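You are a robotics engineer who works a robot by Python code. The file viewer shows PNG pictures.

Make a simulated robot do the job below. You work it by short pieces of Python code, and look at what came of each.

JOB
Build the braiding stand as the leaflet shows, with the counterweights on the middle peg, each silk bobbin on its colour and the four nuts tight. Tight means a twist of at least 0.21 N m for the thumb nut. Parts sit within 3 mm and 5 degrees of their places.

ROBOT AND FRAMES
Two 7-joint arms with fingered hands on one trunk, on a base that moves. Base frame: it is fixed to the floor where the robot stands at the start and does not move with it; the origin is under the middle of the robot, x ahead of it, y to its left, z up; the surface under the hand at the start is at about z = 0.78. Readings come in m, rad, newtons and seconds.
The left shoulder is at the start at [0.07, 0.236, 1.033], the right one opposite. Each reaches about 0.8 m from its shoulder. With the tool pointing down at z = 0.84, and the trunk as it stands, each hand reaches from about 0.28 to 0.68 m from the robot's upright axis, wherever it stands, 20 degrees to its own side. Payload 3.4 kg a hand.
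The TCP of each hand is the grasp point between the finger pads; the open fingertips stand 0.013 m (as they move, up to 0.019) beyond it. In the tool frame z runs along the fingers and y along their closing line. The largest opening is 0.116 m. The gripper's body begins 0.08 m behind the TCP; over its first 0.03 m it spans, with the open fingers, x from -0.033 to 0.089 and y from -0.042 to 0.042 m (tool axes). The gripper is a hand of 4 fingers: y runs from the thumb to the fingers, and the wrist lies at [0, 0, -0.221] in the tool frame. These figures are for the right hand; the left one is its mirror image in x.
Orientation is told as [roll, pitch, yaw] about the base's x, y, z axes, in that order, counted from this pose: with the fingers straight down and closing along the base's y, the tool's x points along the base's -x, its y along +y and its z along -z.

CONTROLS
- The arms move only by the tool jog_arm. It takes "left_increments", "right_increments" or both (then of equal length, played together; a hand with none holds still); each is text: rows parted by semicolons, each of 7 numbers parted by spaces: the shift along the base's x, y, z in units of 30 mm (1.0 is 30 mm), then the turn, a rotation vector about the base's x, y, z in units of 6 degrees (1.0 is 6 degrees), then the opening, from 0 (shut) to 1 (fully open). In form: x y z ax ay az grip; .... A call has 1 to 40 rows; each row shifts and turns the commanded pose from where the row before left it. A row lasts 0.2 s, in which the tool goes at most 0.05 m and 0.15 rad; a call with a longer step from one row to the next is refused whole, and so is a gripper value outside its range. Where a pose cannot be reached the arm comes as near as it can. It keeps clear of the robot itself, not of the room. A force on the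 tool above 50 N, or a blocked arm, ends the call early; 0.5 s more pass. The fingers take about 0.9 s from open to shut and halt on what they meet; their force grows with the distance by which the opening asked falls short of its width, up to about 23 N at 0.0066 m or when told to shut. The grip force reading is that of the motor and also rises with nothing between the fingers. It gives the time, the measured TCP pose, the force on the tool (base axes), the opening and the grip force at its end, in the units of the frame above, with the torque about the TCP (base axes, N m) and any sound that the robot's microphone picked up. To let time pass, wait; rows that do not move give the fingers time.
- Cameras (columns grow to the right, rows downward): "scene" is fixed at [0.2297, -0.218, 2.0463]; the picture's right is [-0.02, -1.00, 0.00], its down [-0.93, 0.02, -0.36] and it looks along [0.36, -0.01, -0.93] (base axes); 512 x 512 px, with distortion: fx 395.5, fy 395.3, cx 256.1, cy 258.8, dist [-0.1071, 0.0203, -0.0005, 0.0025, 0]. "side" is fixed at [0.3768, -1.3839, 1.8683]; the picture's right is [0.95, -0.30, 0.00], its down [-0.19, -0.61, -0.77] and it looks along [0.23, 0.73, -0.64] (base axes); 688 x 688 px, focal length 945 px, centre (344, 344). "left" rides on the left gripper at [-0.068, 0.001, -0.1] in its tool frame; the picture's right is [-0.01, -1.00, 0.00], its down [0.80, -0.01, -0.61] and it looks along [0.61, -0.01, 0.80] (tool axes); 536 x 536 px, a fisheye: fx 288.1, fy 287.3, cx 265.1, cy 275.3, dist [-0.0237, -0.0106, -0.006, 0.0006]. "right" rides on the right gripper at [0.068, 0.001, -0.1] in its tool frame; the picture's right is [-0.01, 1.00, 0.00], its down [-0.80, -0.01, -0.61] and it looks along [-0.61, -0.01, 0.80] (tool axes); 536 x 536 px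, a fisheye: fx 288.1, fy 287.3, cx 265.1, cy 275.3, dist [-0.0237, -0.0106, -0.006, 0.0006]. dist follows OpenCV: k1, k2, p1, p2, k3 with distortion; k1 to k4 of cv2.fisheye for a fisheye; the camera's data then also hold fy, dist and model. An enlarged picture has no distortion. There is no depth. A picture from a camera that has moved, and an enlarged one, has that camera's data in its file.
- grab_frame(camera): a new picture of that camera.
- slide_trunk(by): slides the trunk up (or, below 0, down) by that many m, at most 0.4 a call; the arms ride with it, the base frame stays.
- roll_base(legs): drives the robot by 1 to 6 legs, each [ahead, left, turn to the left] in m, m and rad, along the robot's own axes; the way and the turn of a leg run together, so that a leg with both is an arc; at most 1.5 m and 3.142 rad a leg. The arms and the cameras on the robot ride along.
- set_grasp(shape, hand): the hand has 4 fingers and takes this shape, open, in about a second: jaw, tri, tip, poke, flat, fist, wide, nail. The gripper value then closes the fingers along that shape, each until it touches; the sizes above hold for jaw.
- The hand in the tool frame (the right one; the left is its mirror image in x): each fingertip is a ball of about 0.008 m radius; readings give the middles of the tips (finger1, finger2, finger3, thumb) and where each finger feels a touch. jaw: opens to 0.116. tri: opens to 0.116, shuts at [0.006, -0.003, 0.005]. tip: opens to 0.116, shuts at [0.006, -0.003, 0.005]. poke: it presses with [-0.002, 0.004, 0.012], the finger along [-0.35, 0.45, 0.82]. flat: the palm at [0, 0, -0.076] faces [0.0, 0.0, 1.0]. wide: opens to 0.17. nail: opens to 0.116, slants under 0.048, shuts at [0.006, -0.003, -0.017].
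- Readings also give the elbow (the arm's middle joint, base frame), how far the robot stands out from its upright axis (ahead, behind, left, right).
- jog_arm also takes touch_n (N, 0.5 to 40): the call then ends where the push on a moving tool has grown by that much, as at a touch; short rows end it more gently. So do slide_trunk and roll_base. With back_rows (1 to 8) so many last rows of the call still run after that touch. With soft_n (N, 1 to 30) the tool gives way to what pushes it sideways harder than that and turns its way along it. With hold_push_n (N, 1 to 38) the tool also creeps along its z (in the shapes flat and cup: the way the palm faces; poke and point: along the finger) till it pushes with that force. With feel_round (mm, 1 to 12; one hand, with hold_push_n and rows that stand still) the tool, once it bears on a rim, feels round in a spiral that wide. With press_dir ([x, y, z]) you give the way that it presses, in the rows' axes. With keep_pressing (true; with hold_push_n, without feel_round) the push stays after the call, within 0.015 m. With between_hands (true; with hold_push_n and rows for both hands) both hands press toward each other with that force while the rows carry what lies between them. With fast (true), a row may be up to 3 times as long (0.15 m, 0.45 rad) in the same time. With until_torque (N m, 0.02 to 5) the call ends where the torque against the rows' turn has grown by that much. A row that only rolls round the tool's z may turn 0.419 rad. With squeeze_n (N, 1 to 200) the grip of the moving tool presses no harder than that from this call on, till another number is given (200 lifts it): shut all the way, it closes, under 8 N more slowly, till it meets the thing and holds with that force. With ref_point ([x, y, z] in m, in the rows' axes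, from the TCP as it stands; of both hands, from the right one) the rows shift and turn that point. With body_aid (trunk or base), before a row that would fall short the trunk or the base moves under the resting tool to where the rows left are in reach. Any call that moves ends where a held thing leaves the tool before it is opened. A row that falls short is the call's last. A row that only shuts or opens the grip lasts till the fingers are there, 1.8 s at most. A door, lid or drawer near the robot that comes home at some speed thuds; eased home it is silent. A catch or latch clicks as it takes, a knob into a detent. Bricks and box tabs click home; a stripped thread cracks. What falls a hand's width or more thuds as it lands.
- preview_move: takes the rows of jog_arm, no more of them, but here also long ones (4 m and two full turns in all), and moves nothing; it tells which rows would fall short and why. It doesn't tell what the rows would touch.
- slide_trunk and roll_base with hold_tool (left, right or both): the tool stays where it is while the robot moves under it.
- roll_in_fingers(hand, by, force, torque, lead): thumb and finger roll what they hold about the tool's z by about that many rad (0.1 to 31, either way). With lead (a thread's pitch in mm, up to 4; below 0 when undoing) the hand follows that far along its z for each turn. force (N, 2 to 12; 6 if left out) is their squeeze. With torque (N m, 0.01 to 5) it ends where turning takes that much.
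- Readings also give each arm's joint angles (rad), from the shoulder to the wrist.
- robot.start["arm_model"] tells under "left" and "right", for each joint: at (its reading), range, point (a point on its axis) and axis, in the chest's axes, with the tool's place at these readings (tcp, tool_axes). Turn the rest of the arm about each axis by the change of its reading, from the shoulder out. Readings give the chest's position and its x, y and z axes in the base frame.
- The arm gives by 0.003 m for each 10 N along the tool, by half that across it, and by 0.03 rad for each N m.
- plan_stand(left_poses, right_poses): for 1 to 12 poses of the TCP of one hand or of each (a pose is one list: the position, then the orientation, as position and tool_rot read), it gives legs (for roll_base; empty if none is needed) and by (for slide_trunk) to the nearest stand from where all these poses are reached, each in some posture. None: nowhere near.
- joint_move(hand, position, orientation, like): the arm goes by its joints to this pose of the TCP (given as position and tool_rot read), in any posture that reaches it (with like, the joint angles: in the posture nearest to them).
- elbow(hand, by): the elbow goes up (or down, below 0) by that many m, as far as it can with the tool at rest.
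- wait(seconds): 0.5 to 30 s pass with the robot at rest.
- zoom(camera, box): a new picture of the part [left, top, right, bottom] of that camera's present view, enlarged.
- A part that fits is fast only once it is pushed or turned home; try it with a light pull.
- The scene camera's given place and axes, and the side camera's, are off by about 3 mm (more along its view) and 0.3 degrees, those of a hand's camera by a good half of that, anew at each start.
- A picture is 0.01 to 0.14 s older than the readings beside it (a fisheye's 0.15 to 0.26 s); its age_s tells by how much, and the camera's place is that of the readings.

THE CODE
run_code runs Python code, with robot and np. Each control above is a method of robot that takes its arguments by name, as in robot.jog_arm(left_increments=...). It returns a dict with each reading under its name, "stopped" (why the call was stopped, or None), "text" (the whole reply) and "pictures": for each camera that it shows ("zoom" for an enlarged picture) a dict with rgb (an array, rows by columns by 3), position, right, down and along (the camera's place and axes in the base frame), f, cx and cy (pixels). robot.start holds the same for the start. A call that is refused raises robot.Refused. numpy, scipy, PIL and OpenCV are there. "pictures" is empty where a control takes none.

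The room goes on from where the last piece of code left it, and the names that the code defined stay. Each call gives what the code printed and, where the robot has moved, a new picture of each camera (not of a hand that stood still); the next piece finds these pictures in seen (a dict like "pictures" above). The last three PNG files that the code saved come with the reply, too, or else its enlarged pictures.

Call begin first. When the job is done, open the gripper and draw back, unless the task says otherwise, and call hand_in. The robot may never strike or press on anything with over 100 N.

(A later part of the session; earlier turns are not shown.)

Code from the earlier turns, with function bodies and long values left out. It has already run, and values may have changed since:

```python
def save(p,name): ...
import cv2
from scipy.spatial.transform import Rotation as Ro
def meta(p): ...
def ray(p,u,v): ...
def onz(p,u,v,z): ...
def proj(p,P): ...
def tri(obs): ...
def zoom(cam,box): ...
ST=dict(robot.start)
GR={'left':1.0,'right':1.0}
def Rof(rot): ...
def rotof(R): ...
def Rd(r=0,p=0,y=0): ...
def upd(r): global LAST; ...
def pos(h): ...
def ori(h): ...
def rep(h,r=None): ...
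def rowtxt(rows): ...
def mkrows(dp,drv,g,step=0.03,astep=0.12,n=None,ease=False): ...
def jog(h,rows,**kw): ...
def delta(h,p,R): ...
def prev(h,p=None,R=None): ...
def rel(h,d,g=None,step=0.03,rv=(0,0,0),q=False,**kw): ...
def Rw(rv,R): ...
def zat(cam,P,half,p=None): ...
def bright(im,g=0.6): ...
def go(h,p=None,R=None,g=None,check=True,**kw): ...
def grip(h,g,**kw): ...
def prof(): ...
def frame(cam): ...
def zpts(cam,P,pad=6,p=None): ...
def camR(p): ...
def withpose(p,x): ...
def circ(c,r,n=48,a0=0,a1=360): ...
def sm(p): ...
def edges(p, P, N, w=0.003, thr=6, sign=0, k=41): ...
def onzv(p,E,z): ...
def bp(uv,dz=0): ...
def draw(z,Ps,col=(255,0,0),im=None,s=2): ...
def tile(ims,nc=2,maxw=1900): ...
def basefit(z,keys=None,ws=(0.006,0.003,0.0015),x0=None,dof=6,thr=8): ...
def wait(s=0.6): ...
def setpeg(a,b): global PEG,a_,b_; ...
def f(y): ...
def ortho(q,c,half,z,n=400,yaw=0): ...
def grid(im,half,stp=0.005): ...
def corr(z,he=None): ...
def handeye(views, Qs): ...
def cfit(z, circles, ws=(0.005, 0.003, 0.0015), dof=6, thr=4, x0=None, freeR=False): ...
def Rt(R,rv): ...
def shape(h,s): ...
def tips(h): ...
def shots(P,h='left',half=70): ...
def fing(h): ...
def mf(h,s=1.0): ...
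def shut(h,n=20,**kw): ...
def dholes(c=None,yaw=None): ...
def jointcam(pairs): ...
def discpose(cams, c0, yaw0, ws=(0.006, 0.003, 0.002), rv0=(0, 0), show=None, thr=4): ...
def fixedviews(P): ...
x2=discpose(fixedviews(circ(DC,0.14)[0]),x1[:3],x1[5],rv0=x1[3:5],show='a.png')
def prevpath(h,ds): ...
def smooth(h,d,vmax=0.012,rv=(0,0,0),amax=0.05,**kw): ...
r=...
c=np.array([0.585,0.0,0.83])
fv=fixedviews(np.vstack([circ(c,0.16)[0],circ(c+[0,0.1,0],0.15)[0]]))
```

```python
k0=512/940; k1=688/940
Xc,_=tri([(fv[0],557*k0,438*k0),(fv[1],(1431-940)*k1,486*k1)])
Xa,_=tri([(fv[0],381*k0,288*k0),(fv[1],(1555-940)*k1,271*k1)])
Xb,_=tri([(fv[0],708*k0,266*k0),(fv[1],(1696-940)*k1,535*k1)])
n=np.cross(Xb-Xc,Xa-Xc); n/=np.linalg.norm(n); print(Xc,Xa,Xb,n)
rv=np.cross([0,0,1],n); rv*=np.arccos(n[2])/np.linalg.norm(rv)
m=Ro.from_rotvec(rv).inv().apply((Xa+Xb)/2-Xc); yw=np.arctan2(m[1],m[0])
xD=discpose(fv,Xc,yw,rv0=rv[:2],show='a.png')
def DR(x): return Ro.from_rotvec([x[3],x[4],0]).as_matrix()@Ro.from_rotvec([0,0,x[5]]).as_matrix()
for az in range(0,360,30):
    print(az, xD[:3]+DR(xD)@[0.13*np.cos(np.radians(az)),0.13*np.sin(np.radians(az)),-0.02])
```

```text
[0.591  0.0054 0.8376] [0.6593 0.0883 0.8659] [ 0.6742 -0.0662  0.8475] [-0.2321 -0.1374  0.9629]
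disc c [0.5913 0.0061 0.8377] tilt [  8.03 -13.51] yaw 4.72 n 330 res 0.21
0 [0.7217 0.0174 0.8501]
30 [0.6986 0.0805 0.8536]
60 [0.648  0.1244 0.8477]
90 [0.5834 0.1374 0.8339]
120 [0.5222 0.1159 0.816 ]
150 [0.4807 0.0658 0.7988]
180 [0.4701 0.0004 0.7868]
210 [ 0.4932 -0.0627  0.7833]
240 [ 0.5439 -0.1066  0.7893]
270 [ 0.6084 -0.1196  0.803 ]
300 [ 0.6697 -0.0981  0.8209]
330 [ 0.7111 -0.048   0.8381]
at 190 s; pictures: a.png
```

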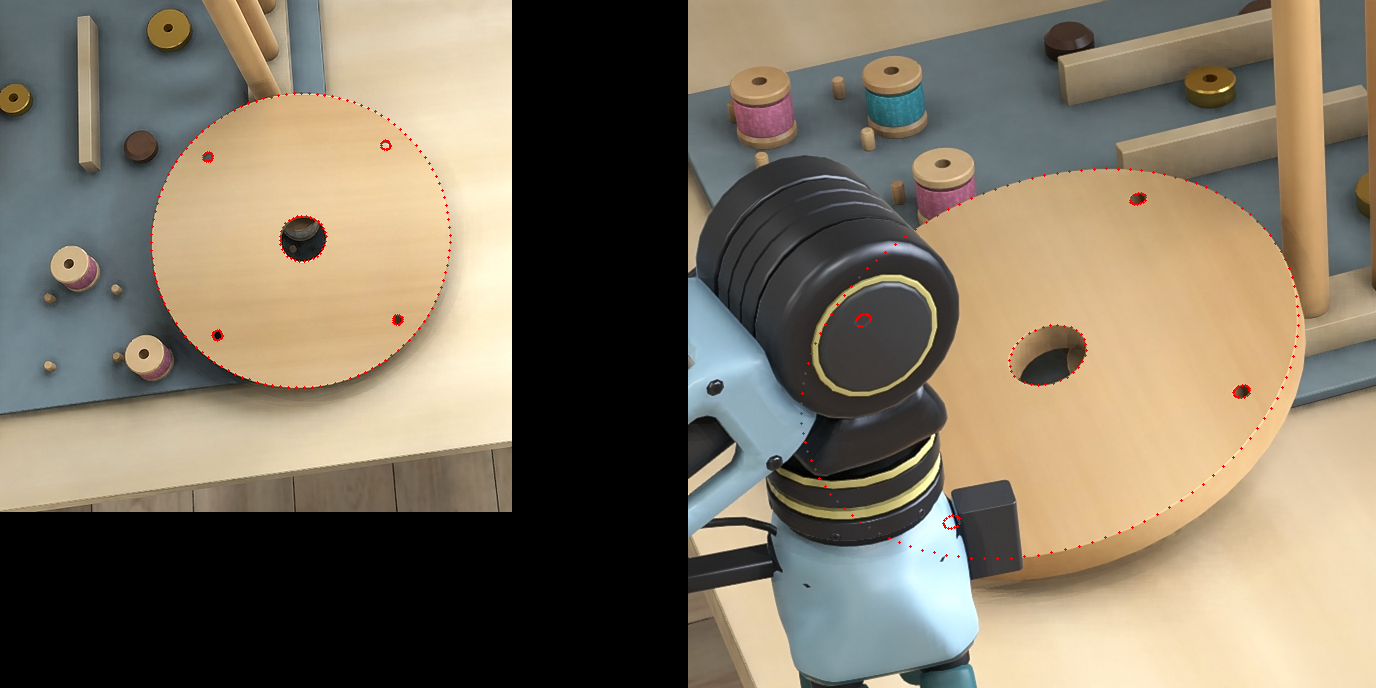

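```python
def jog2(rl,rr,**kw):
    r=upd(robot.jog_arm(left_increments=rowtxt(rl),right_increments=rowtxt(rr),**kw)); GR['left']=rl[-1][6]; GR['right']=rr[-1][6]; return r
def weights(n,ease=True):
    w=np.r_[0.25,0.5,0.75,np.ones(max(n-3,0)),0.75,0.5,0.25] if (n>3 and ease) else np.ones(n); return w/w.sum()
def rel2(dl,dr,vmax=0.012,rl=(0,0,0),rr=(0,0,0),amax=0.05,q=False,**kw):
    dl=np.array(dl,float); dr=np.array(dr,float); rl=np.array(rl,float); rr=np.array(rr,float)
    n=int(np.ceil(max(np.linalg.norm(dl)/vmax,np.linalg.norm(dr)/vmax,np.radians(np.linalg.norm(rl))/amax,np.radians(np.linalg.norm(rr))/amax,1)-1e-9))
    w=weights(n)
    A=[list(dl*k/0.03)+list(rl*k/6)+[GR['left']] for k in w]; B=[list(dr*k/0.03)+list(rr*k/6)+[GR['right']] for k in w]
    while A:
        r=jog2(A[:40],B[:40],**kw); A=A[40:]; B=B[40:]
        if r['stopped']: break
    if not q or r['stopped']: rep('left'); rep('right')
    return r
TH=28; G2=0.39; Y0=0.116*G2/2+0.008
def discgrip(x,out=0.006,up=0.0,depth=0.0105,az=0):
    R=DR(x)@Ro.from_rotvec([0,0,np.radians(az)]).as_matrix(); o={}
    for h,s in(('left',1),('right',-1)):
        Rh=R@Rw([-s*TH,0,0],Rd(0,0,0)); tip=x[:3]+R@[0,s*(0.1367+out),-depth+up]
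        o[h]=(tip-Rh@[0,s*Y0,0.005],Rh)
    return o
o=discgrip(xD,up=0.07)
for h in o: print(h,o[h][0],o[h][1][:,2],prev(h,*o[h]))
```

```text
left [0.5617 0.1119 0.9271] [ 0.2509 -0.3417 -0.9057] every row is in reach
left fingertips at the last pose, as now bent (base frame): [[0.584, 0.173, 0.903], [0.548, 0.171, 0.894], [0.544, 0.048, 0.94], [0.58, 0.049, 0.949]]
right [ 0.5844 -0.1213  0.899 ] [ 0.1604  0.5862 -0.7941] every row is in reach
right fingertips at the last pose, as now bent (base frame): [[0.554, -0.065, 0.929], [0.591, -0.062, 0.938], [0.617, -0.169, 0.865], [0.58, -0.171, 0.855]]
at 190 s; pictures: scene, side
```

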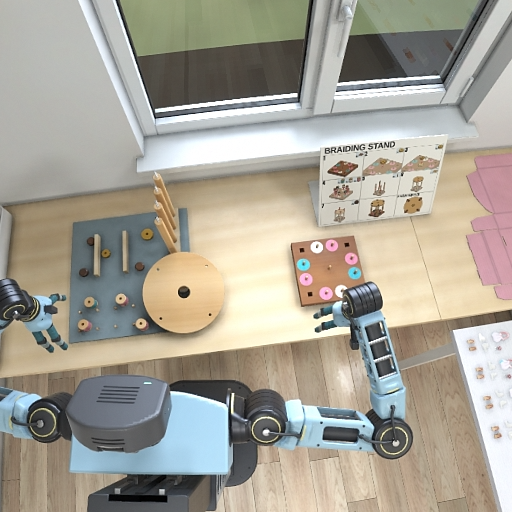

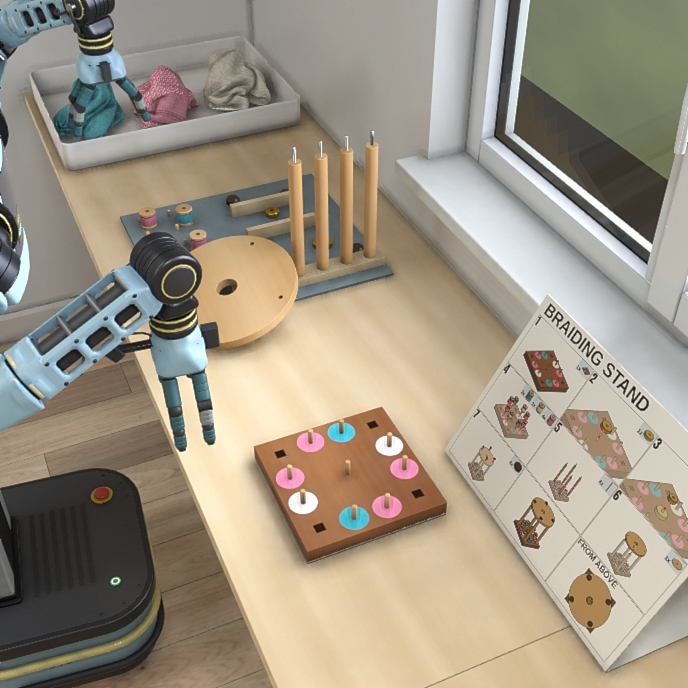

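```python
for h in('left','right'):
    grip(h,G2); go(h,o[h][0]+[0,0,0.05],o[h][1]); go(h,*o[h],step=0.015)
o=discgrip(xD,up=0.0)
for h in('left','right'):
    go(h,*o[h],step=0.006,touch_n=3)
wait()
Rdm=DR(xD)
for h in('left','right'): print(h,(tips(h)-xD[:3])@Rdm,ST[h+'_joint angles'])
save(shots(xD[:3],half=100),'a.png')
```

```text
L t 195.3 p [0.5623 0.1091 0.9768] rot [-21.1 -13.9   4.1] F [-0.1, 0.0, 0.4] M [0.0, -0.01, 0.01] gap 0.044 gf 0.1  
L t 196.6 p [0.5627 0.1123 0.9254] rot [-21.1 -13.9   3.6] F [1.0, 0.1, 0.7] M [0.02, -0.03, -0.03] gap 0.044 gf 0.1  
R t 201.7 p [ 0.5851 -0.1172  0.9515] rot [ 35.4 -14.2   3.7] F [-0.1, -0.4, 0.0] M [0.01, 0.0, 0.0] gap 0.0449 gf 0.0  
R t 203.0 p [ 0.5842 -0.1217  0.8969] rot [ 35.2 -14.    3.7] F [-0.2, -0.5, -0.4] M [0.02, 0.01, -0.01] gap 0.0449 gf 0.0  
L t 206.2 p [0.5787 0.121  0.8604] rot [-20.6 -14.3   3.8] F [0.2, -0.1, -0.1] M [0.0, 0.0, 0.02] gap 0.044 gf 0.0  
R t 209.5 p [ 0.6014 -0.1147  0.8315] rot [ 34.7 -14.3   4.1] F [-0.3, 0.6, -0.5] M [-0.01, 0.0, 0.01] gap 0.0449 gf 0.1  
left [[ 0.0195  0.1428 -0.0093]
 [-0.019   0.1424 -0.0097]
 [-0.0182  0.0882  0.0185]
 [ 0.0188  0.0894  0.0185]] [1.426, 1.054, -1.653, 2.197, -1.869, 1.023, -0.351]
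right [[-0.0183 -0.091   0.0189]
 [ 0.0198 -0.0922  0.0185]
 [ 0.0195 -0.1461 -0.0108]
 [-0.0178 -0.1463 -0.0107]] [1.602, 1.028, -1.995, 1.967, -1.365, 0.604, 2.157]
at 210 s; pictures: scene, right, left, side, a.png
```

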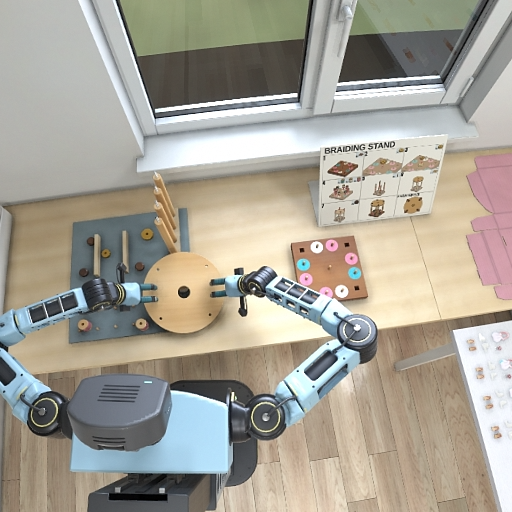

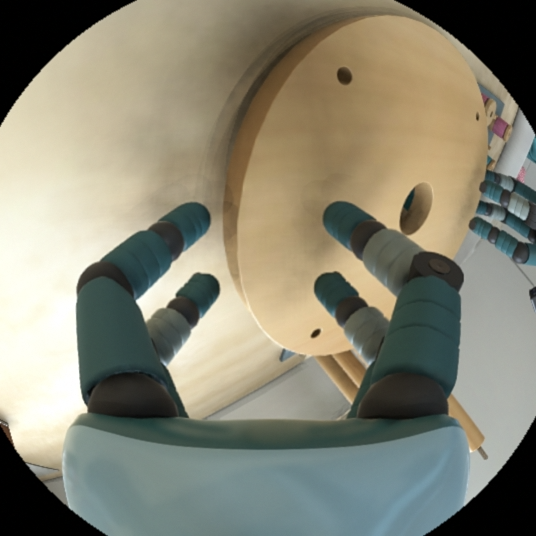

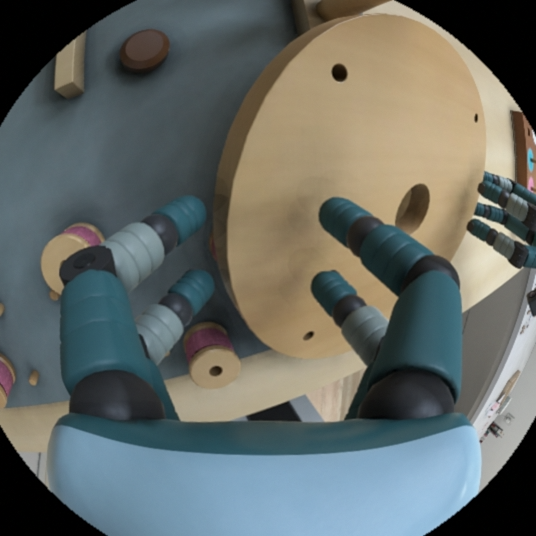

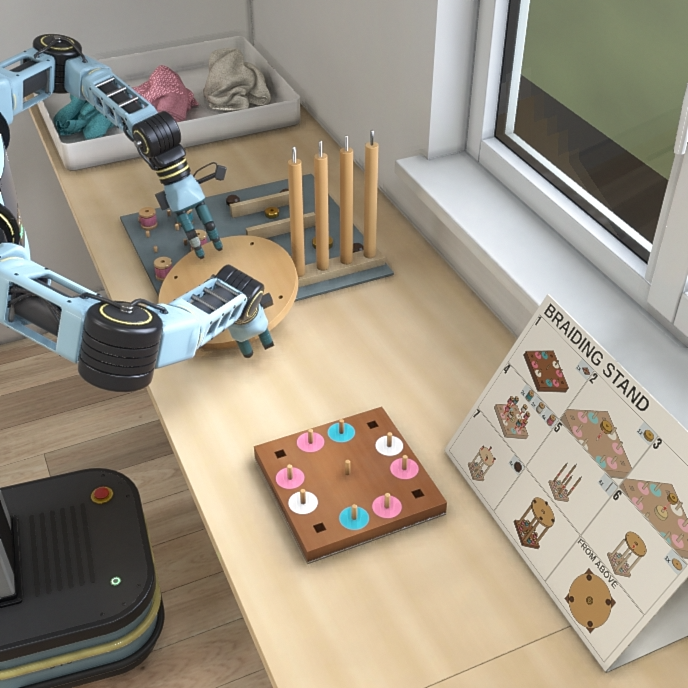

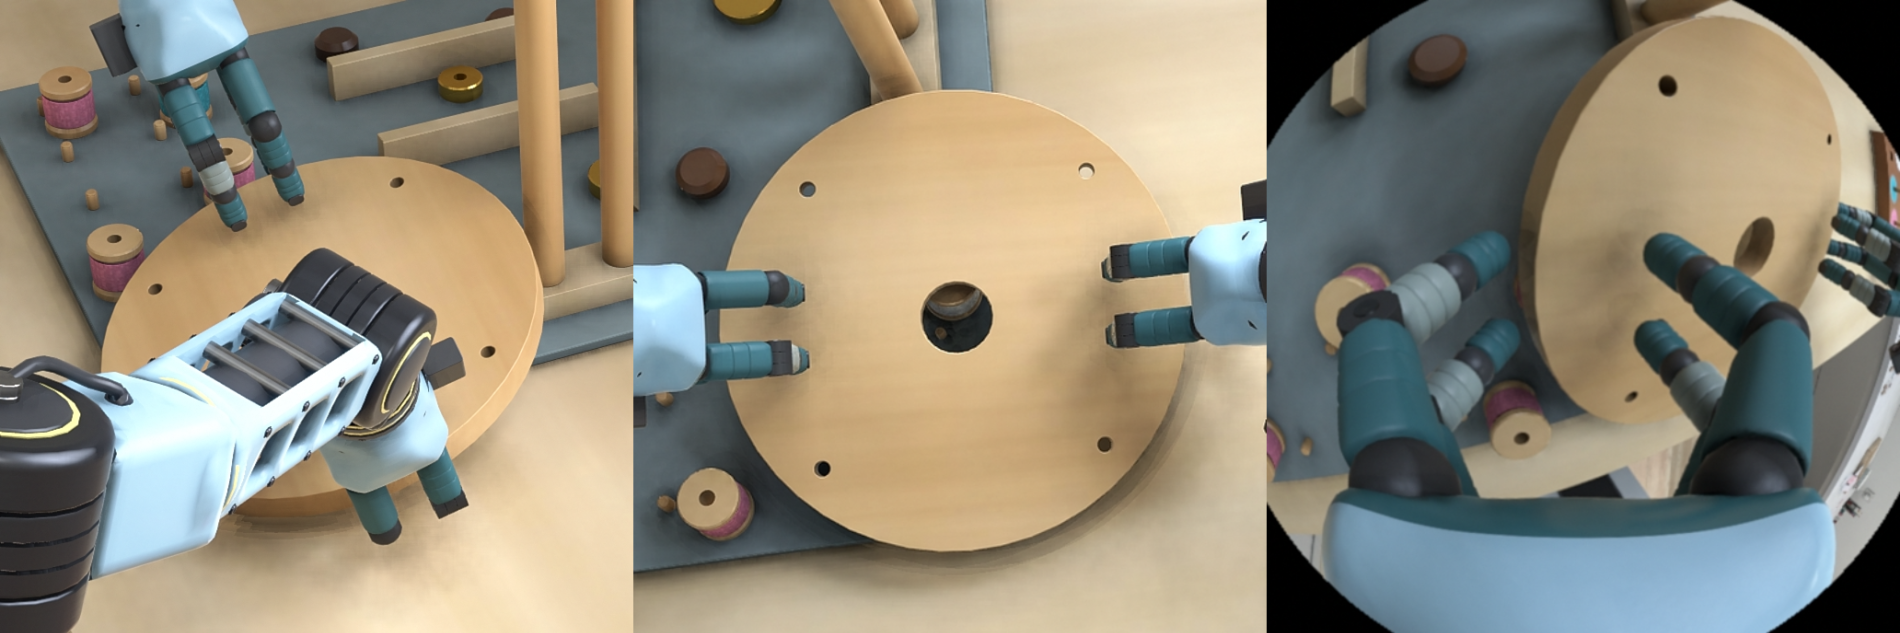

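```python
ey=Rdm[:,1]; ez=Rdm[:,2]
rel2(-0.005*ey-0.003*ez,0.0085*ey-0.0017*ez,vmax=0.003,q=True)
def mf2(s=0.8):
    r=wait(s); return np.array(r['left_mean force']),np.array(r['right_mean force'])
for i in range(12):
    Fl,Fr=mf2(); print(i,Fl@Rdm,Fr@Rdm)
    if min(Fl@ey,-Fr@ey)>14: break
    a=0.001 if max(Fl@ey,-Fr@ey)>1 else 0.0008
    dl=-a*ey*(Fl@ey<-Fr@ey+2); dr=a*ey*(-Fr@ey<Fl@ey+2)
    r=rel2(dl,dr,q=True)
    if r['stopped']: break
fing('left'); fing('right')
```

```text
0 [-0.1946 -0.1684 -0.1378] [-0.1843 -0.8231 -0.0388]
1 [-0.1242  1.0269 -0.1681] [-0.2102 -1.8648  0.2418]
2 [-0.5194  2.8536  0.9115] [-0.1578 -3.5916 -0.2854]
3 [-0.3399  4.3599  0.0464] [ 0.0303 -5.6016 -0.6043]
4 [0.0056 6.1297 0.7066] [-0.5106 -6.4271 -0.1058]
5 [0.1552 8.6716 0.7913] [-0.3051 -9.7576 -0.2349]
6 [-0.1081 11.544   0.4409] [ -0.3221 -11.8773   0.2285]
7 [ 0.0247 14.147   1.6754] [ -0.3681 -13.7439  -0.693 ]
8 [ 0.209  16.4521 -0.0582] [ -0.5036 -16.5217  -0.7936]
   tips [[-0.0188, 0.031, 0.0057], [0.0191, 0.0306, 0.0048], [0.0191, -0.0304, 0.005], [-0.0179, -0.0294, 0.0047]] touch [[-0.0178, 0.0262, 0.0069], [0.0184, 0.0268, 0.0074], None, None] gap 0.0449 gf 0.0
   tips [[0.019, 0.0316, 0.0047], [-0.0191, 0.0302, 0.0046], [-0.019, -0.0312, 0.0051], [0.0178, -0.0307, 0.0053]] touch [None, None, [-0.0166, -0.0249, 0.0065], [0.0187, -0.0258, 0.0069]] gap 0.0458 gf 0.1
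at 224 s; pictures: scene, right, left, side
```

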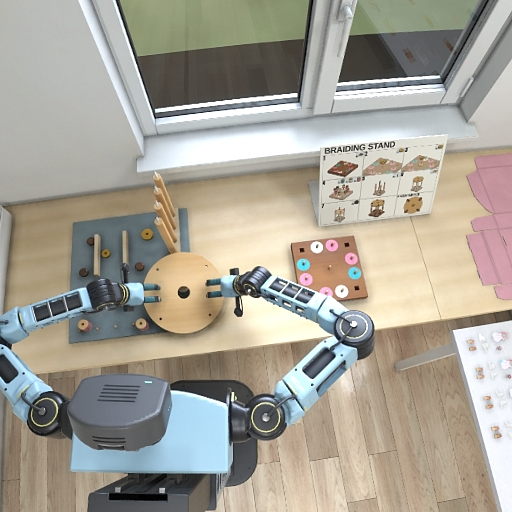

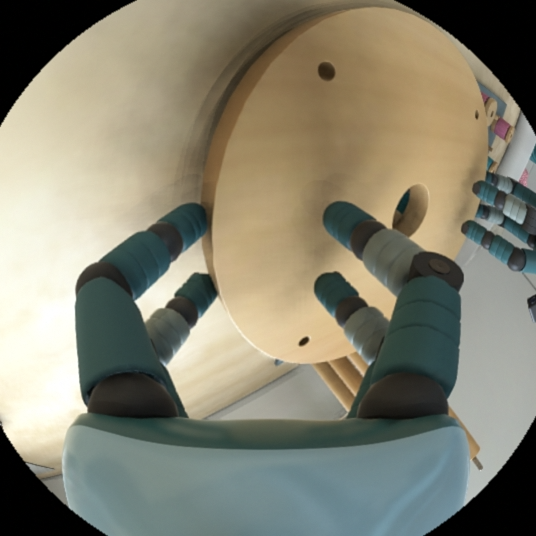

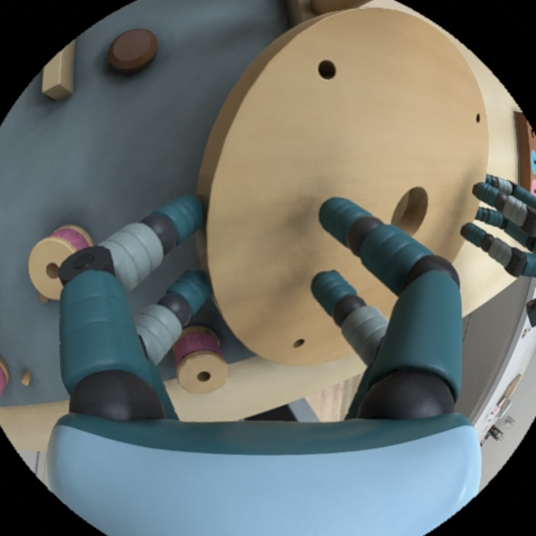

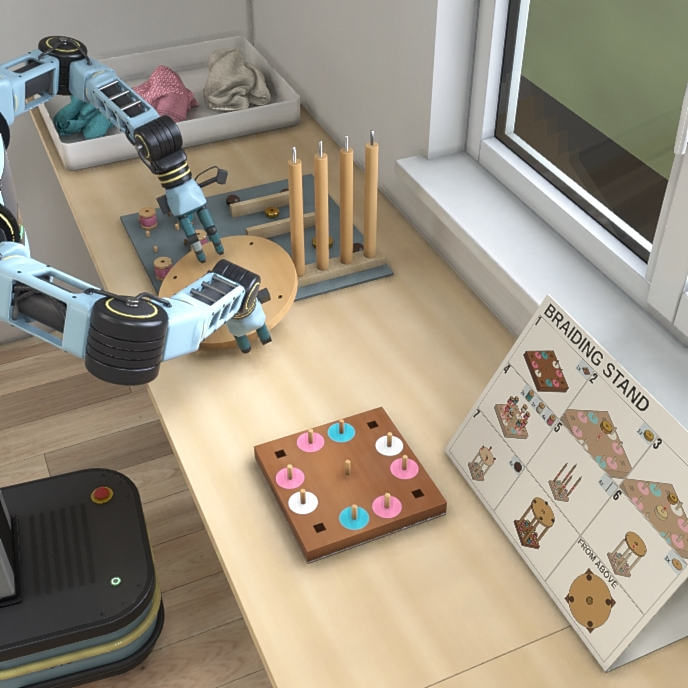

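```python
rel2(-0.0013*ey,0.0013*ey,q=True)
def rigid2(d,rv=(0,0,0),c=None,vmax=0.012,amax=0.03,q=False,dry=False,**kw):
    d=np.array(d,float); rv=np.radians(rv); P={h:pos(h) for h in('left','right')}
    c=(P['left']+P['right'])/2 if c is None else np.array(c,float)
    n=int(np.ceil(max(np.linalg.norm(d)/vmax,np.linalg.norm(rv)/amax,1)-1e-9)); w=weights(n); s=np.r_[0,np.cumsum(w)]; rows={}
    for h in P:
        T=[c+Ro.from_rotvec(rv*k).apply(P[h]-c)+d*k for k in s]
        rows[h]=[list((T[i+1]-T[i])/0.03)+list(np.degrees(rv)*w[i]/6)+[GR[h]] for i in range(len(w))]
    A,B=rows['left'],rows['right']
    if len(A)<=40:
        t=robot.preview_move(left_increments=rowtxt(A),right_increments=rowtxt(B))['text']
        if dry: return t
        if 'short' in t: raise RuntimeError(t)
    while A:
        r=jog2(A[:40],B[:40],**kw); A=A[40:]; B=B[40:]
        if r['stopped']: break
    if not q or r['stopped']: rep('left'); rep('right')
    return r
def inhand(xg,show=None):
    # disc pose from each hand's camera; prints how deep the outer tips sit under the top face
    out={}
    for h in('left','right'):
        q=corr(frame(h)|{'cam':h})
        x=discpose([q],xg[:3],xg[5],rv0=xg[3:5],ws=(0.006,0.003,0.002),thr=2.5,show=show and h[0]+show)
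        T=(tips(h)-x[:3])@DR(x); T=T[np.argsort(T[:,2])[:2]]; print('   ',h,'outer tips in disc frame',T.round(4).tolist()); out[h]=x
    return out
mf2(); inhand(xD,show='0.png')
rigid2(0.012*ez,vmax=0.003); print(mf2()); fing('left'); fing('right')
xg=xD.copy(); xg[:3]+=0.011*ez; inhand(xg,show='1.png');
```

```text
disc c [0.5909 0.0066 0.8393] tilt [  7.77 -13.59] yaw 4.5 n 138 res 0.27
    left outer tips in disc frame [[-0.0184, 0.1335, -0.0128], [0.0188, 0.1343, -0.0123]]
disc c [0.5915 0.0057 0.8364] tilt [  7.78 -13.46] yaw 4.68 n 146 res 0.33
    right outer tips in disc frame [[0.0201, -0.1324, -0.011], [-0.0169, -0.1327, -0.0108]]
L t 227.7 p [0.5776 0.1135 0.8665] rot [-20.  -14.3   4. ] F [-2.2, 20.5, -0.3] M [0.32, 0.07, 0.03] gap 0.0442 gf 0.0  
R t 227.7 p [ 0.5979 -0.1024  0.8428] rot [ 33.7 -14.2   4. ] F [2.1, -20.4, -5.2] M [-0.32, -0.05, -0.04] gap 0.045 gf 0.0  
(array([-1.95, 20.16, -0.77]), array([  1.87, -20.26,  -5.49]))
   tips [[-0.0188, 0.0314, 0.0049], [0.0185, 0.0311, 0.0053], [0.0191, -0.0304, 0.005], [-0.0179, -0.0294, 0.0047]] touch [[-0.0171, 0.0258, 0.0072], [0.0177, 0.0264, 0.007], None, None] gap 0.0441 gf 0.0
   tips [[0.019, 0.0316, 0.0047], [-0.0191, 0.0302, 0.0046], [-0.019, -0.0312, 0.0051], [0.0197, -0.0313, 0.0048]] touch [None, None, [-0.0169, -0.0255, 0.0067], [0.0182, -0.0253, 0.0074]] gap 0.045 gf 0.0
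disc c [0.5877 0.0073 0.8501] tilt [  7.59 -13.94] yaw 4.34 n 140 res 0.29
    left outer tips in disc frame [[-0.0181, 0.1331, -0.0143], [0.0192, 0.1339, -0.0142]]
disc c [0.5876 0.0048 0.8475] tilt [  7.49 -13.9 ] yaw 4.61 n 143 res 0.31
    right outer tips in disc frame [[0.0209, -0.1331, -0.012], [-0.0178, -0.1334, -0.0116]]
at 228 s; pictures: scene, right, left, side, r0.png, l1.png, r1.png
```

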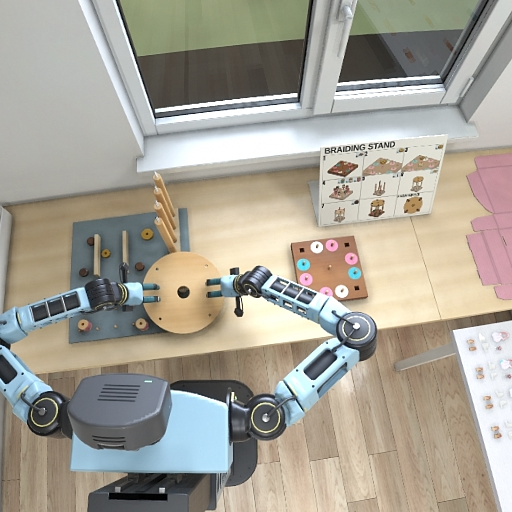

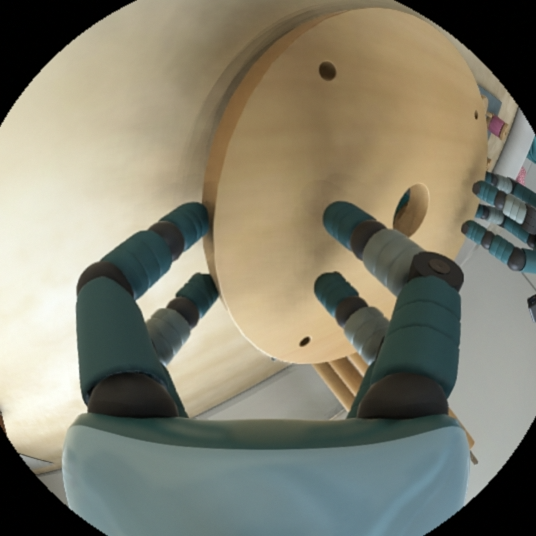

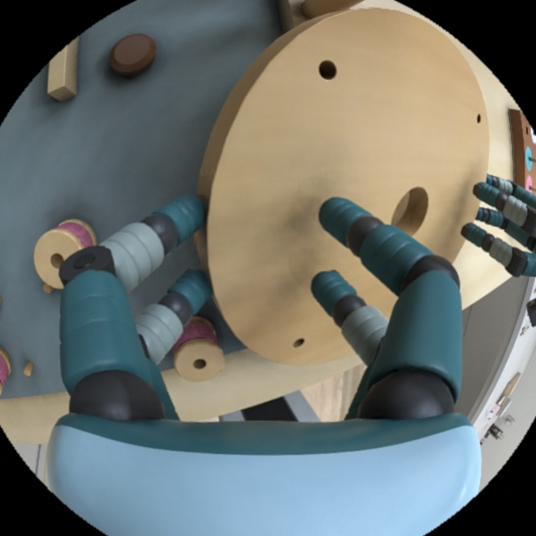

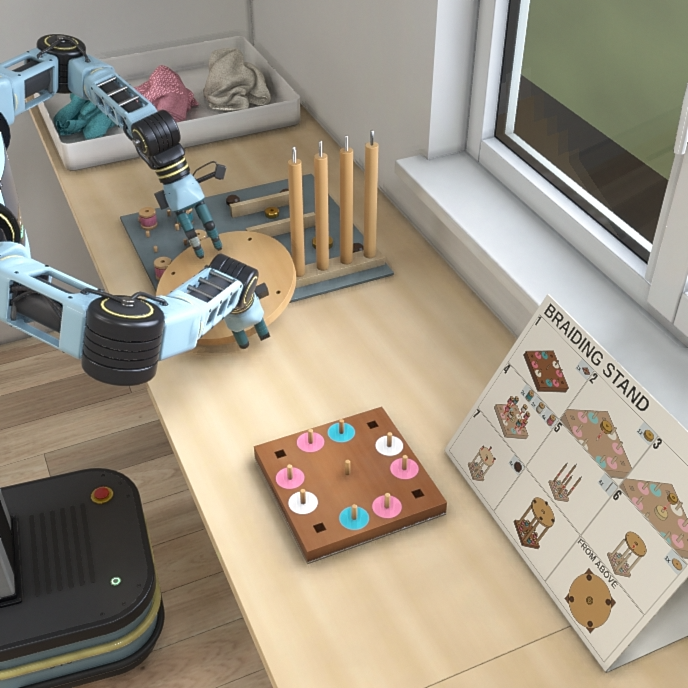

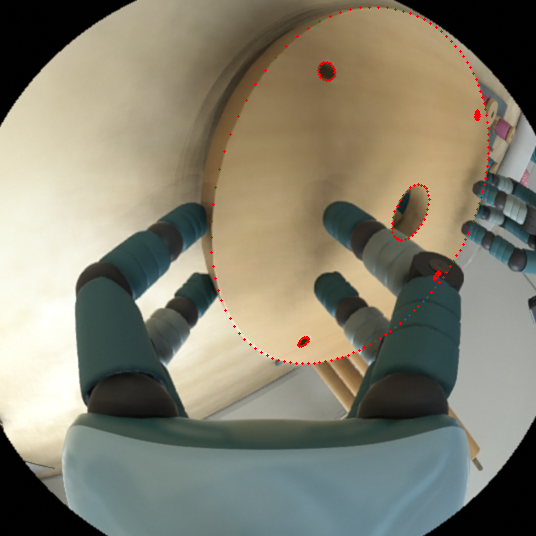

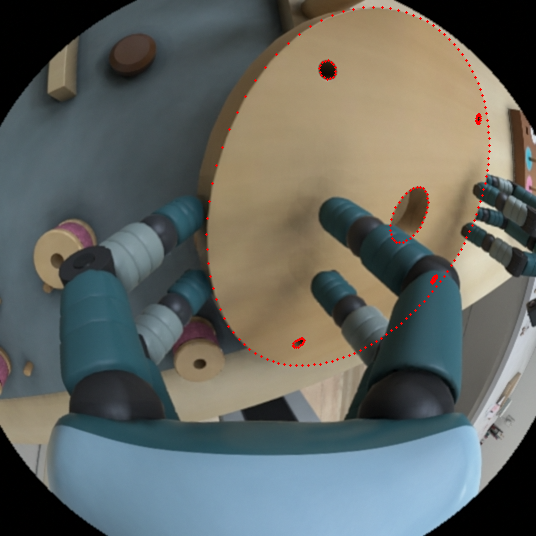

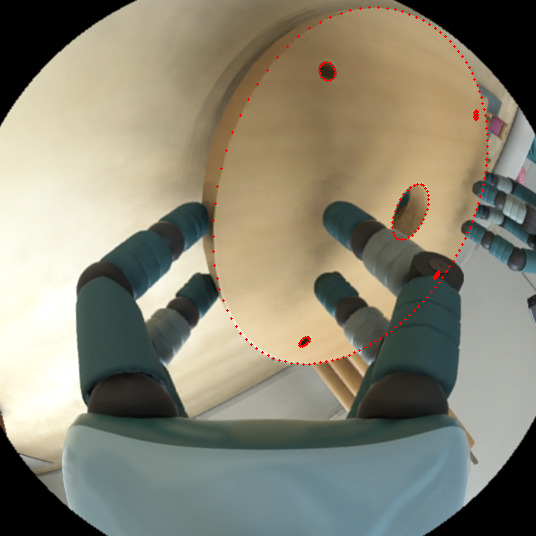

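```python
def relcam(h,ref=None):
    # disc pose in the hand camera's own axes, for a creep check
    q=corr(frame(h)|{'cam':h}); return q
def creep(xg):
    o=[]
    for h in('left','right'):
        q=relcam(h); x=discpose([q],xg[:3],xg[5],rv0=xg[3:5],ws=(0.008,0.005,0.003,0.002),thr=2.5)
        o.append(((q['position']-x[:3])@DR(x)*1000).round(1))
    print('   cameras in disc frame (mm)',o); return x
creep(xg)
c=xg[:3].copy()
rigid2([-0.013,0,0.014],vmax=0.004); c+=[-0.013,0,0.014]
rv=Ro.from_matrix(Ro.from_rotvec([0,0,np.radians(6.0)]).as_matrix()@DR(np.r_[c,np.radians([7.55,-13.9,4.5])]).T).as_rotvec()
rigid2([0,0,0],np.degrees(rv),c=c); print(mf2())
xg=creep(np.r_[c,0,0,np.radians(6)])
rigid2([0,-0.09,0],vmax=0.008); c+=[0,-0.09,0]; print(mf2())
xg=creep(np.r_[c,0,0,np.radians(6)])
```

```text
disc c [0.5877 0.0073 0.8502] tilt [  7.55 -13.95] yaw 4.35 n 138 res 0.33
disc c [0.5876 0.0048 0.8475] tilt [  7.47 -13.9 ] yaw 4.61 n 144 res 0.29
   cameras in disc frame (mm) [array([ 66.7, 152.7,  95.3]), array([ -67.6, -155. ,   95.9])]
L t 230.4 p [0.5641 0.1116 0.8801] rot [-20.  -14.3   4. ] F [-1.8, 19.5, -0.8] M [0.28, 0.06, 0.02] gap 0.0445 gf 0.1  
R t 230.4 p [ 0.5863 -0.1032  0.8568] rot [ 33.7 -14.2   4. ] F [1.9, -19.9, -5.1] M [-0.32, -0.06, 0.0] gap 0.045 gf 0.1  
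L t 233.5 p [0.5639 0.114  0.8687] rot [-26.2  -0.1   6. ] F [-1.6, 20.8, -2.6] M [0.32, 0.01, -0.03] gap 0.0447 gf 0.1  
R t 233.5 p [ 0.5888 -0.1014  0.8682] rot [27.2  0.1  6.3] F [2.5, -20.8, -3.6] M [-0.34, -0.03, 0.09] gap 0.0449 gf 0.2  
(array([-2.1 , 20.95, -2.93]), array([  2.24, -20.86,  -3.08]))
disc c [0.5763 0.0058 0.8626] tilt [-0.28  0.52] yaw 6.14 n 143 res 0.27
disc c [0.5764 0.0064 0.8616] tilt [-0.19  0.68] yaw 6.23 n 150 res 0.28
   cameras in disc frame (mm) [array([ 65.7, 151.8,  96.4]), array([ -69. , -154.8,   95.4])]
L t 237.6 p [0.5627 0.0227 0.8677] rot [-26.1   0.2   6.1] F [-1.7, 23.1, -3.6] M [0.34, -0.01, -0.09] gap 0.0448 gf 0.0  
R t 237.6 p [ 0.5876 -0.1924  0.8689] rot [27.2  0.   6.2] F [2.1, -22.5, -3.6] M [-0.36, -0.06, 0.16] gap 0.0451 gf 0.1  
(array([-1.82, 23.33, -3.27]), array([  2.56, -23.33,  -2.85]))
disc c [ 0.5758 -0.0838  0.8637] tilt [-0.23 -0.7 ] yaw 6.05 n 137 res 0.29
disc c [ 0.5753 -0.0848  0.86  ] tilt [-0.54 -0.26] yaw 5.98 n 145 res 0.34
   cameras in disc frame (mm) [array([ 68. , 150.3,  94.9]), array([ -67.3, -155.5,   96.1])]
at 238 s; pictures: scene, right, left, side
```

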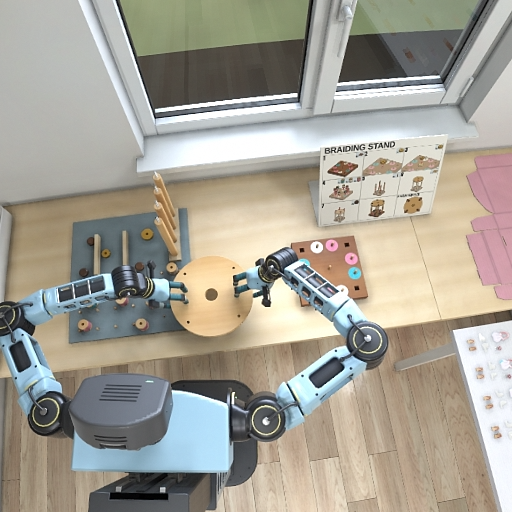

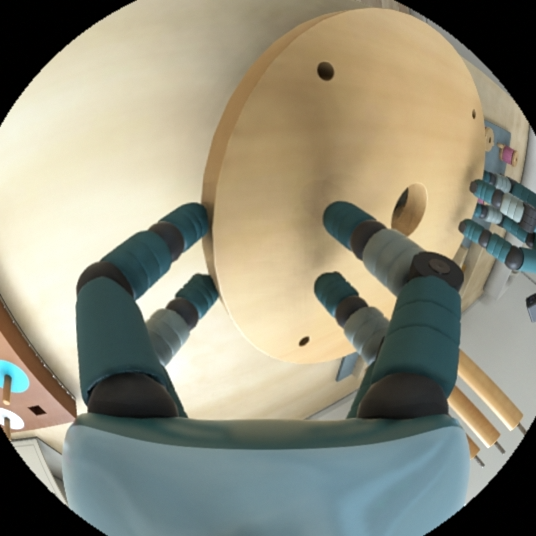

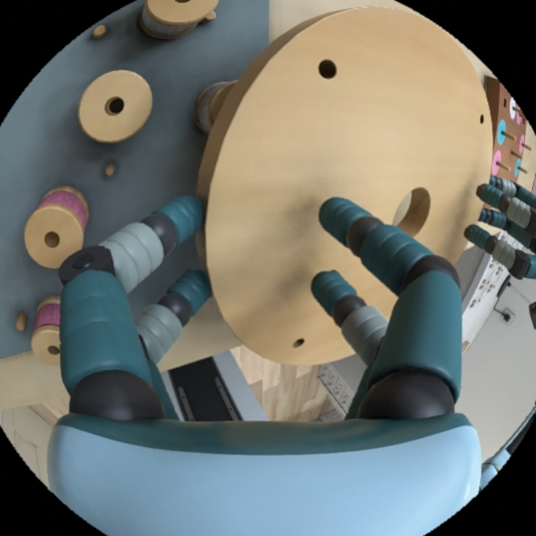

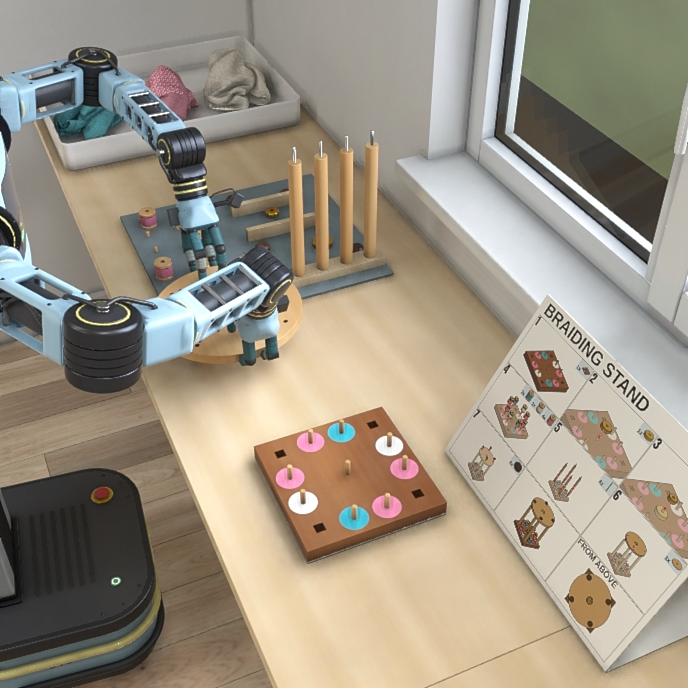

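```python
rigid2([0,-0.094,0],vmax=0.008); c+=[0,-0.094,0]
rigid2([0,0,-0.045],vmax=0.006); c+=[0,0,-0.045]; print(mf2())
xg=creep(np.r_[c,0,0,np.radians(6)])
for i in range(14):
    r=rigid2([0,0,-0.003 if i<3 else -0.0015],q=True); Fl,Fr=mf2(0.6); print(i,Fl,Fr)
    if Fl[2]+Fr[2]>-1 or r['stopped']: break
save(shots(c,half=100),'a.png')
```

```text
L t 241.8 p [ 0.5636 -0.0724  0.8691] rot [-26.1   0.1   6.1] F [-2.5, 19.8, -2.7] M [0.28, 0.06, -0.05] gap 0.0445 gf 0.0  
R t 241.8 p [ 0.5876 -0.2876  0.8704] rot [27.4  0.   6.2] F [1.9, -21.1, -2.6] M [-0.32, -0.07, 0.13] gap 0.0451 gf 0.0  
L t 244.3 p [ 0.5641 -0.0716  0.8232] rot [-26.1  -0.1   6. ] F [-2.5, 21.7, -2.5] M [0.33, -0.01, -0.07] gap 0.0445 gf 0.0  
R t 244.3 p [ 0.5893 -0.2868  0.8244] rot [27.3  0.1  6.2] F [2.6, -21.3, -3.2] M [-0.36, -0.05, 0.11] gap 0.0455 gf 0.0  
(array([-2.16, 22.11, -2.89]), array([  2.08, -22.09,  -2.88]))
disc c [ 0.5747 -0.179   0.8171] tilt [-0.25  0.15] yaw 5.93 n 142 res 0.26
disc c [ 0.5743 -0.1793  0.8146] tilt [-0.08  0.15] yaw 6.12 n 151 res 0.37
   cameras in disc frame (mm) [array([ 66.2, 151.2,  96.1]), array([ -68.1, -154.9,   97.5])]
0 [-2.22 22.77 -2.92] [  2.53 -22.78  -2.61]
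1 [-2.11 22.25 -2.87] [  1.89 -21.93  -3.2 ]
2 [-2.16 21.79 -3.35] [  2.27 -22.    -3.24]
3 [-2.48 21.06 -3.23] [  2.19 -21.04  -3.15]
4 [-2.11 21.12 -2.9 ] [  2.43 -21.14  -2.65]
5 [-2.62 21.07 -2.98] [  1.79 -21.1   -2.73]
6 [-2.33 21.37 -3.11] [  2.59 -21.62  -2.52]
7 [-2.49 21.52 -0.12] [  2.06 -21.17  -3.09]
8 [-0.7  20.72  2.08] [  2.06 -20.33  -1.04]
at 257 s; pictures: scene, right, left, side, a.png
```

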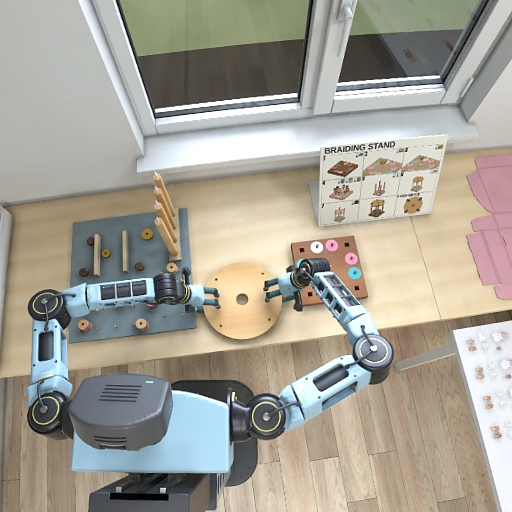

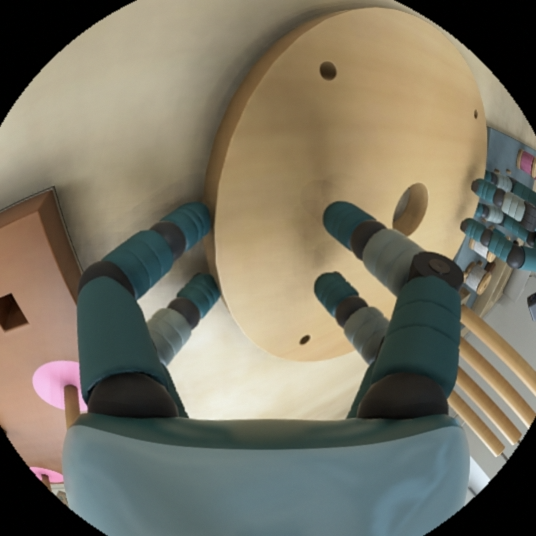

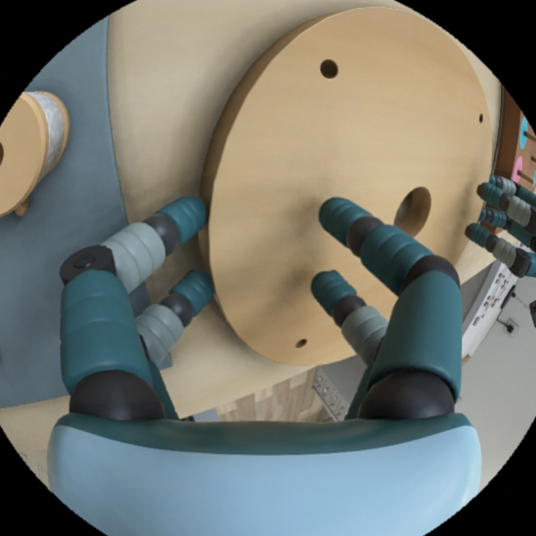

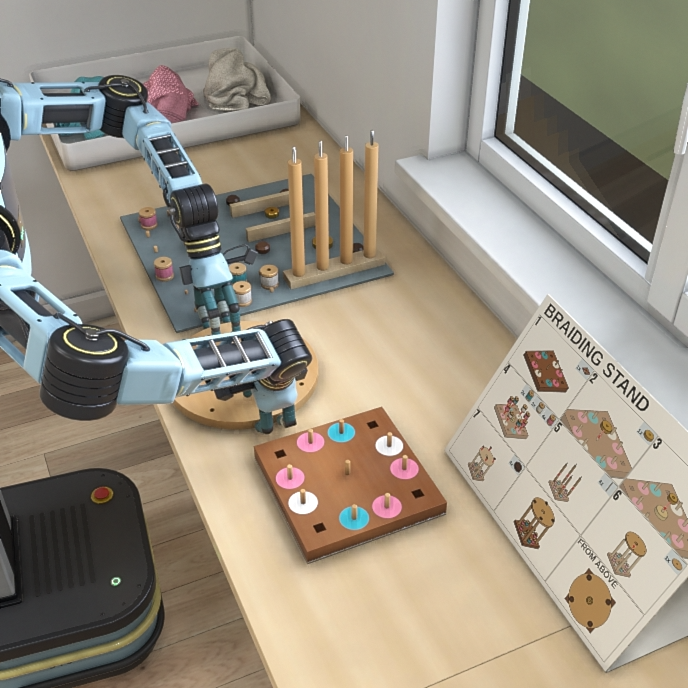

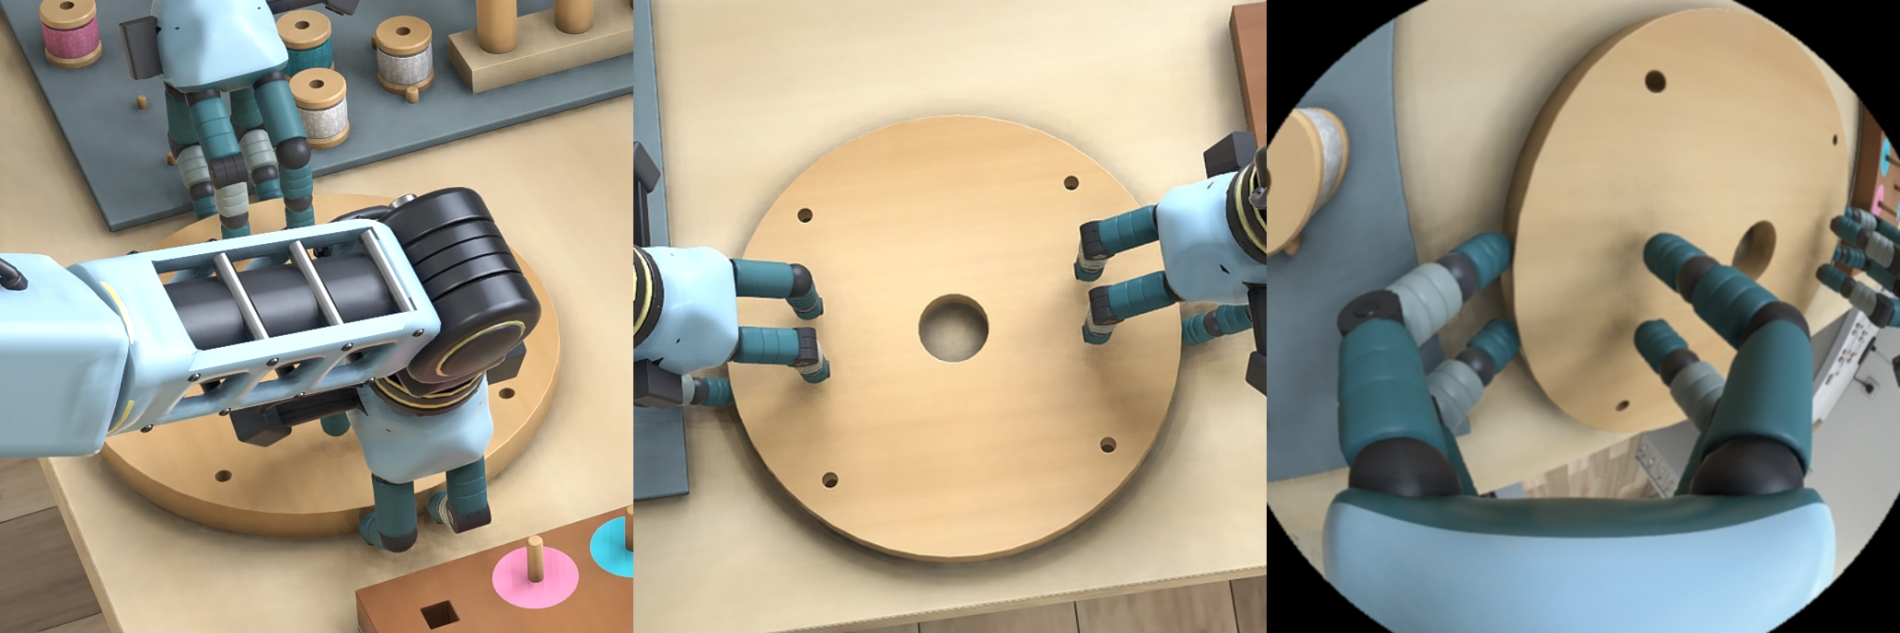

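```python
ey=np.array([-np.sin(0.105),np.cos(0.105),0])
rel2(0.011*ey+[0,0,0.001],-0.011*ey+[0,0,0.001],vmax=0.0015); print(mf2())
rel2([0,0,0.12],[0,0,0.12],vmax=0.02)
go('right',[0.42,-0.50,1.0],Rd(0,0,0),g=1)
go('left',[0.45,0.10,1.02],Rd(0,0,0),g=1); go('left',[0.42,0.42,1.05],Rd(0,0,60)); wait()
fv=fixedviews(circ([0.575,-0.178,0.80],0.14)[0]); xDisc=discpose(fv,[0.575,-0.178,0.801],0.105)
M=np.array([[0.45,0.39,0.79],[0.48,-0.03,0.79],[0.92,0.02,0.79],[0.88,0.43,0.79]])
mv=fixedviews(M)
save(tile([cv2.resize(q['rgb'],(940,940),interpolation=cv2.INTER_CUBIC) for q in mv]),'a.png')
```

```text
L t 260.0 p [ 0.5632 -0.0664  0.8057] rot [-27.2   0.    6.1] F [0.0, 0.1, -0.5] M [-0.02, 0.0, -0.06] gap 0.0431 gf 0.0  
R t 260.0 p [ 0.59   -0.2914  0.8085] rot [28.1  0.1  6.2] F [-0.1, -0.8, -1.0] M [-0.02, -0.02, 0.03] gap 0.0433 gf 0.0  
(array([0.  , 0.21, 0.13]), array([ 0.02, -0.29, -0.2 ]))
L t 263.1 p [ 0.5632 -0.0638  0.926 ] rot [-27.2   0.    6.1] F [0.3, -0.3, -0.1] M [0.0, 0.02, 0.01] gap 0.0443 gf 0.1  
R t 263.1 p [ 0.5886 -0.2903  0.9296] rot [28.2  0.2  6.1] F [-0.7, 0.3, -0.3] M [0.01, -0.02, -0.03] gap 0.045 gf 0.1  
R t 265.6 p [ 0.4186 -0.4995  0.9981] rot [ 0.  -0.2  0.2] F [-0.1, 0.5, 1.0] M [-0.02, 0.01, -0.01] gap 0.1157 gf 0.1  
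L t 268.4 p [0.4508 0.1019 1.0214] rot [-0.1 -0.1 -0.1] F [0.2, -0.2, 0.4] M [0.02, 0.01, -0.03] gap 0.1147 gf 0.0  
L t 271.7 p [0.4154 0.4154 1.049 ] rot [ 0.  -0.2 60.2] F [0.2, 0.6, -0.3] M [-0.04, -0.03, 0.02] gap 0.1147 gf 0.0  
disc c [ 0.5746 -0.1803  0.798 ] tilt [0.12 0.13] yaw 6.27 n 309 res 0.25
at 272 s; pictures: scene, right, left, side, a.png
```

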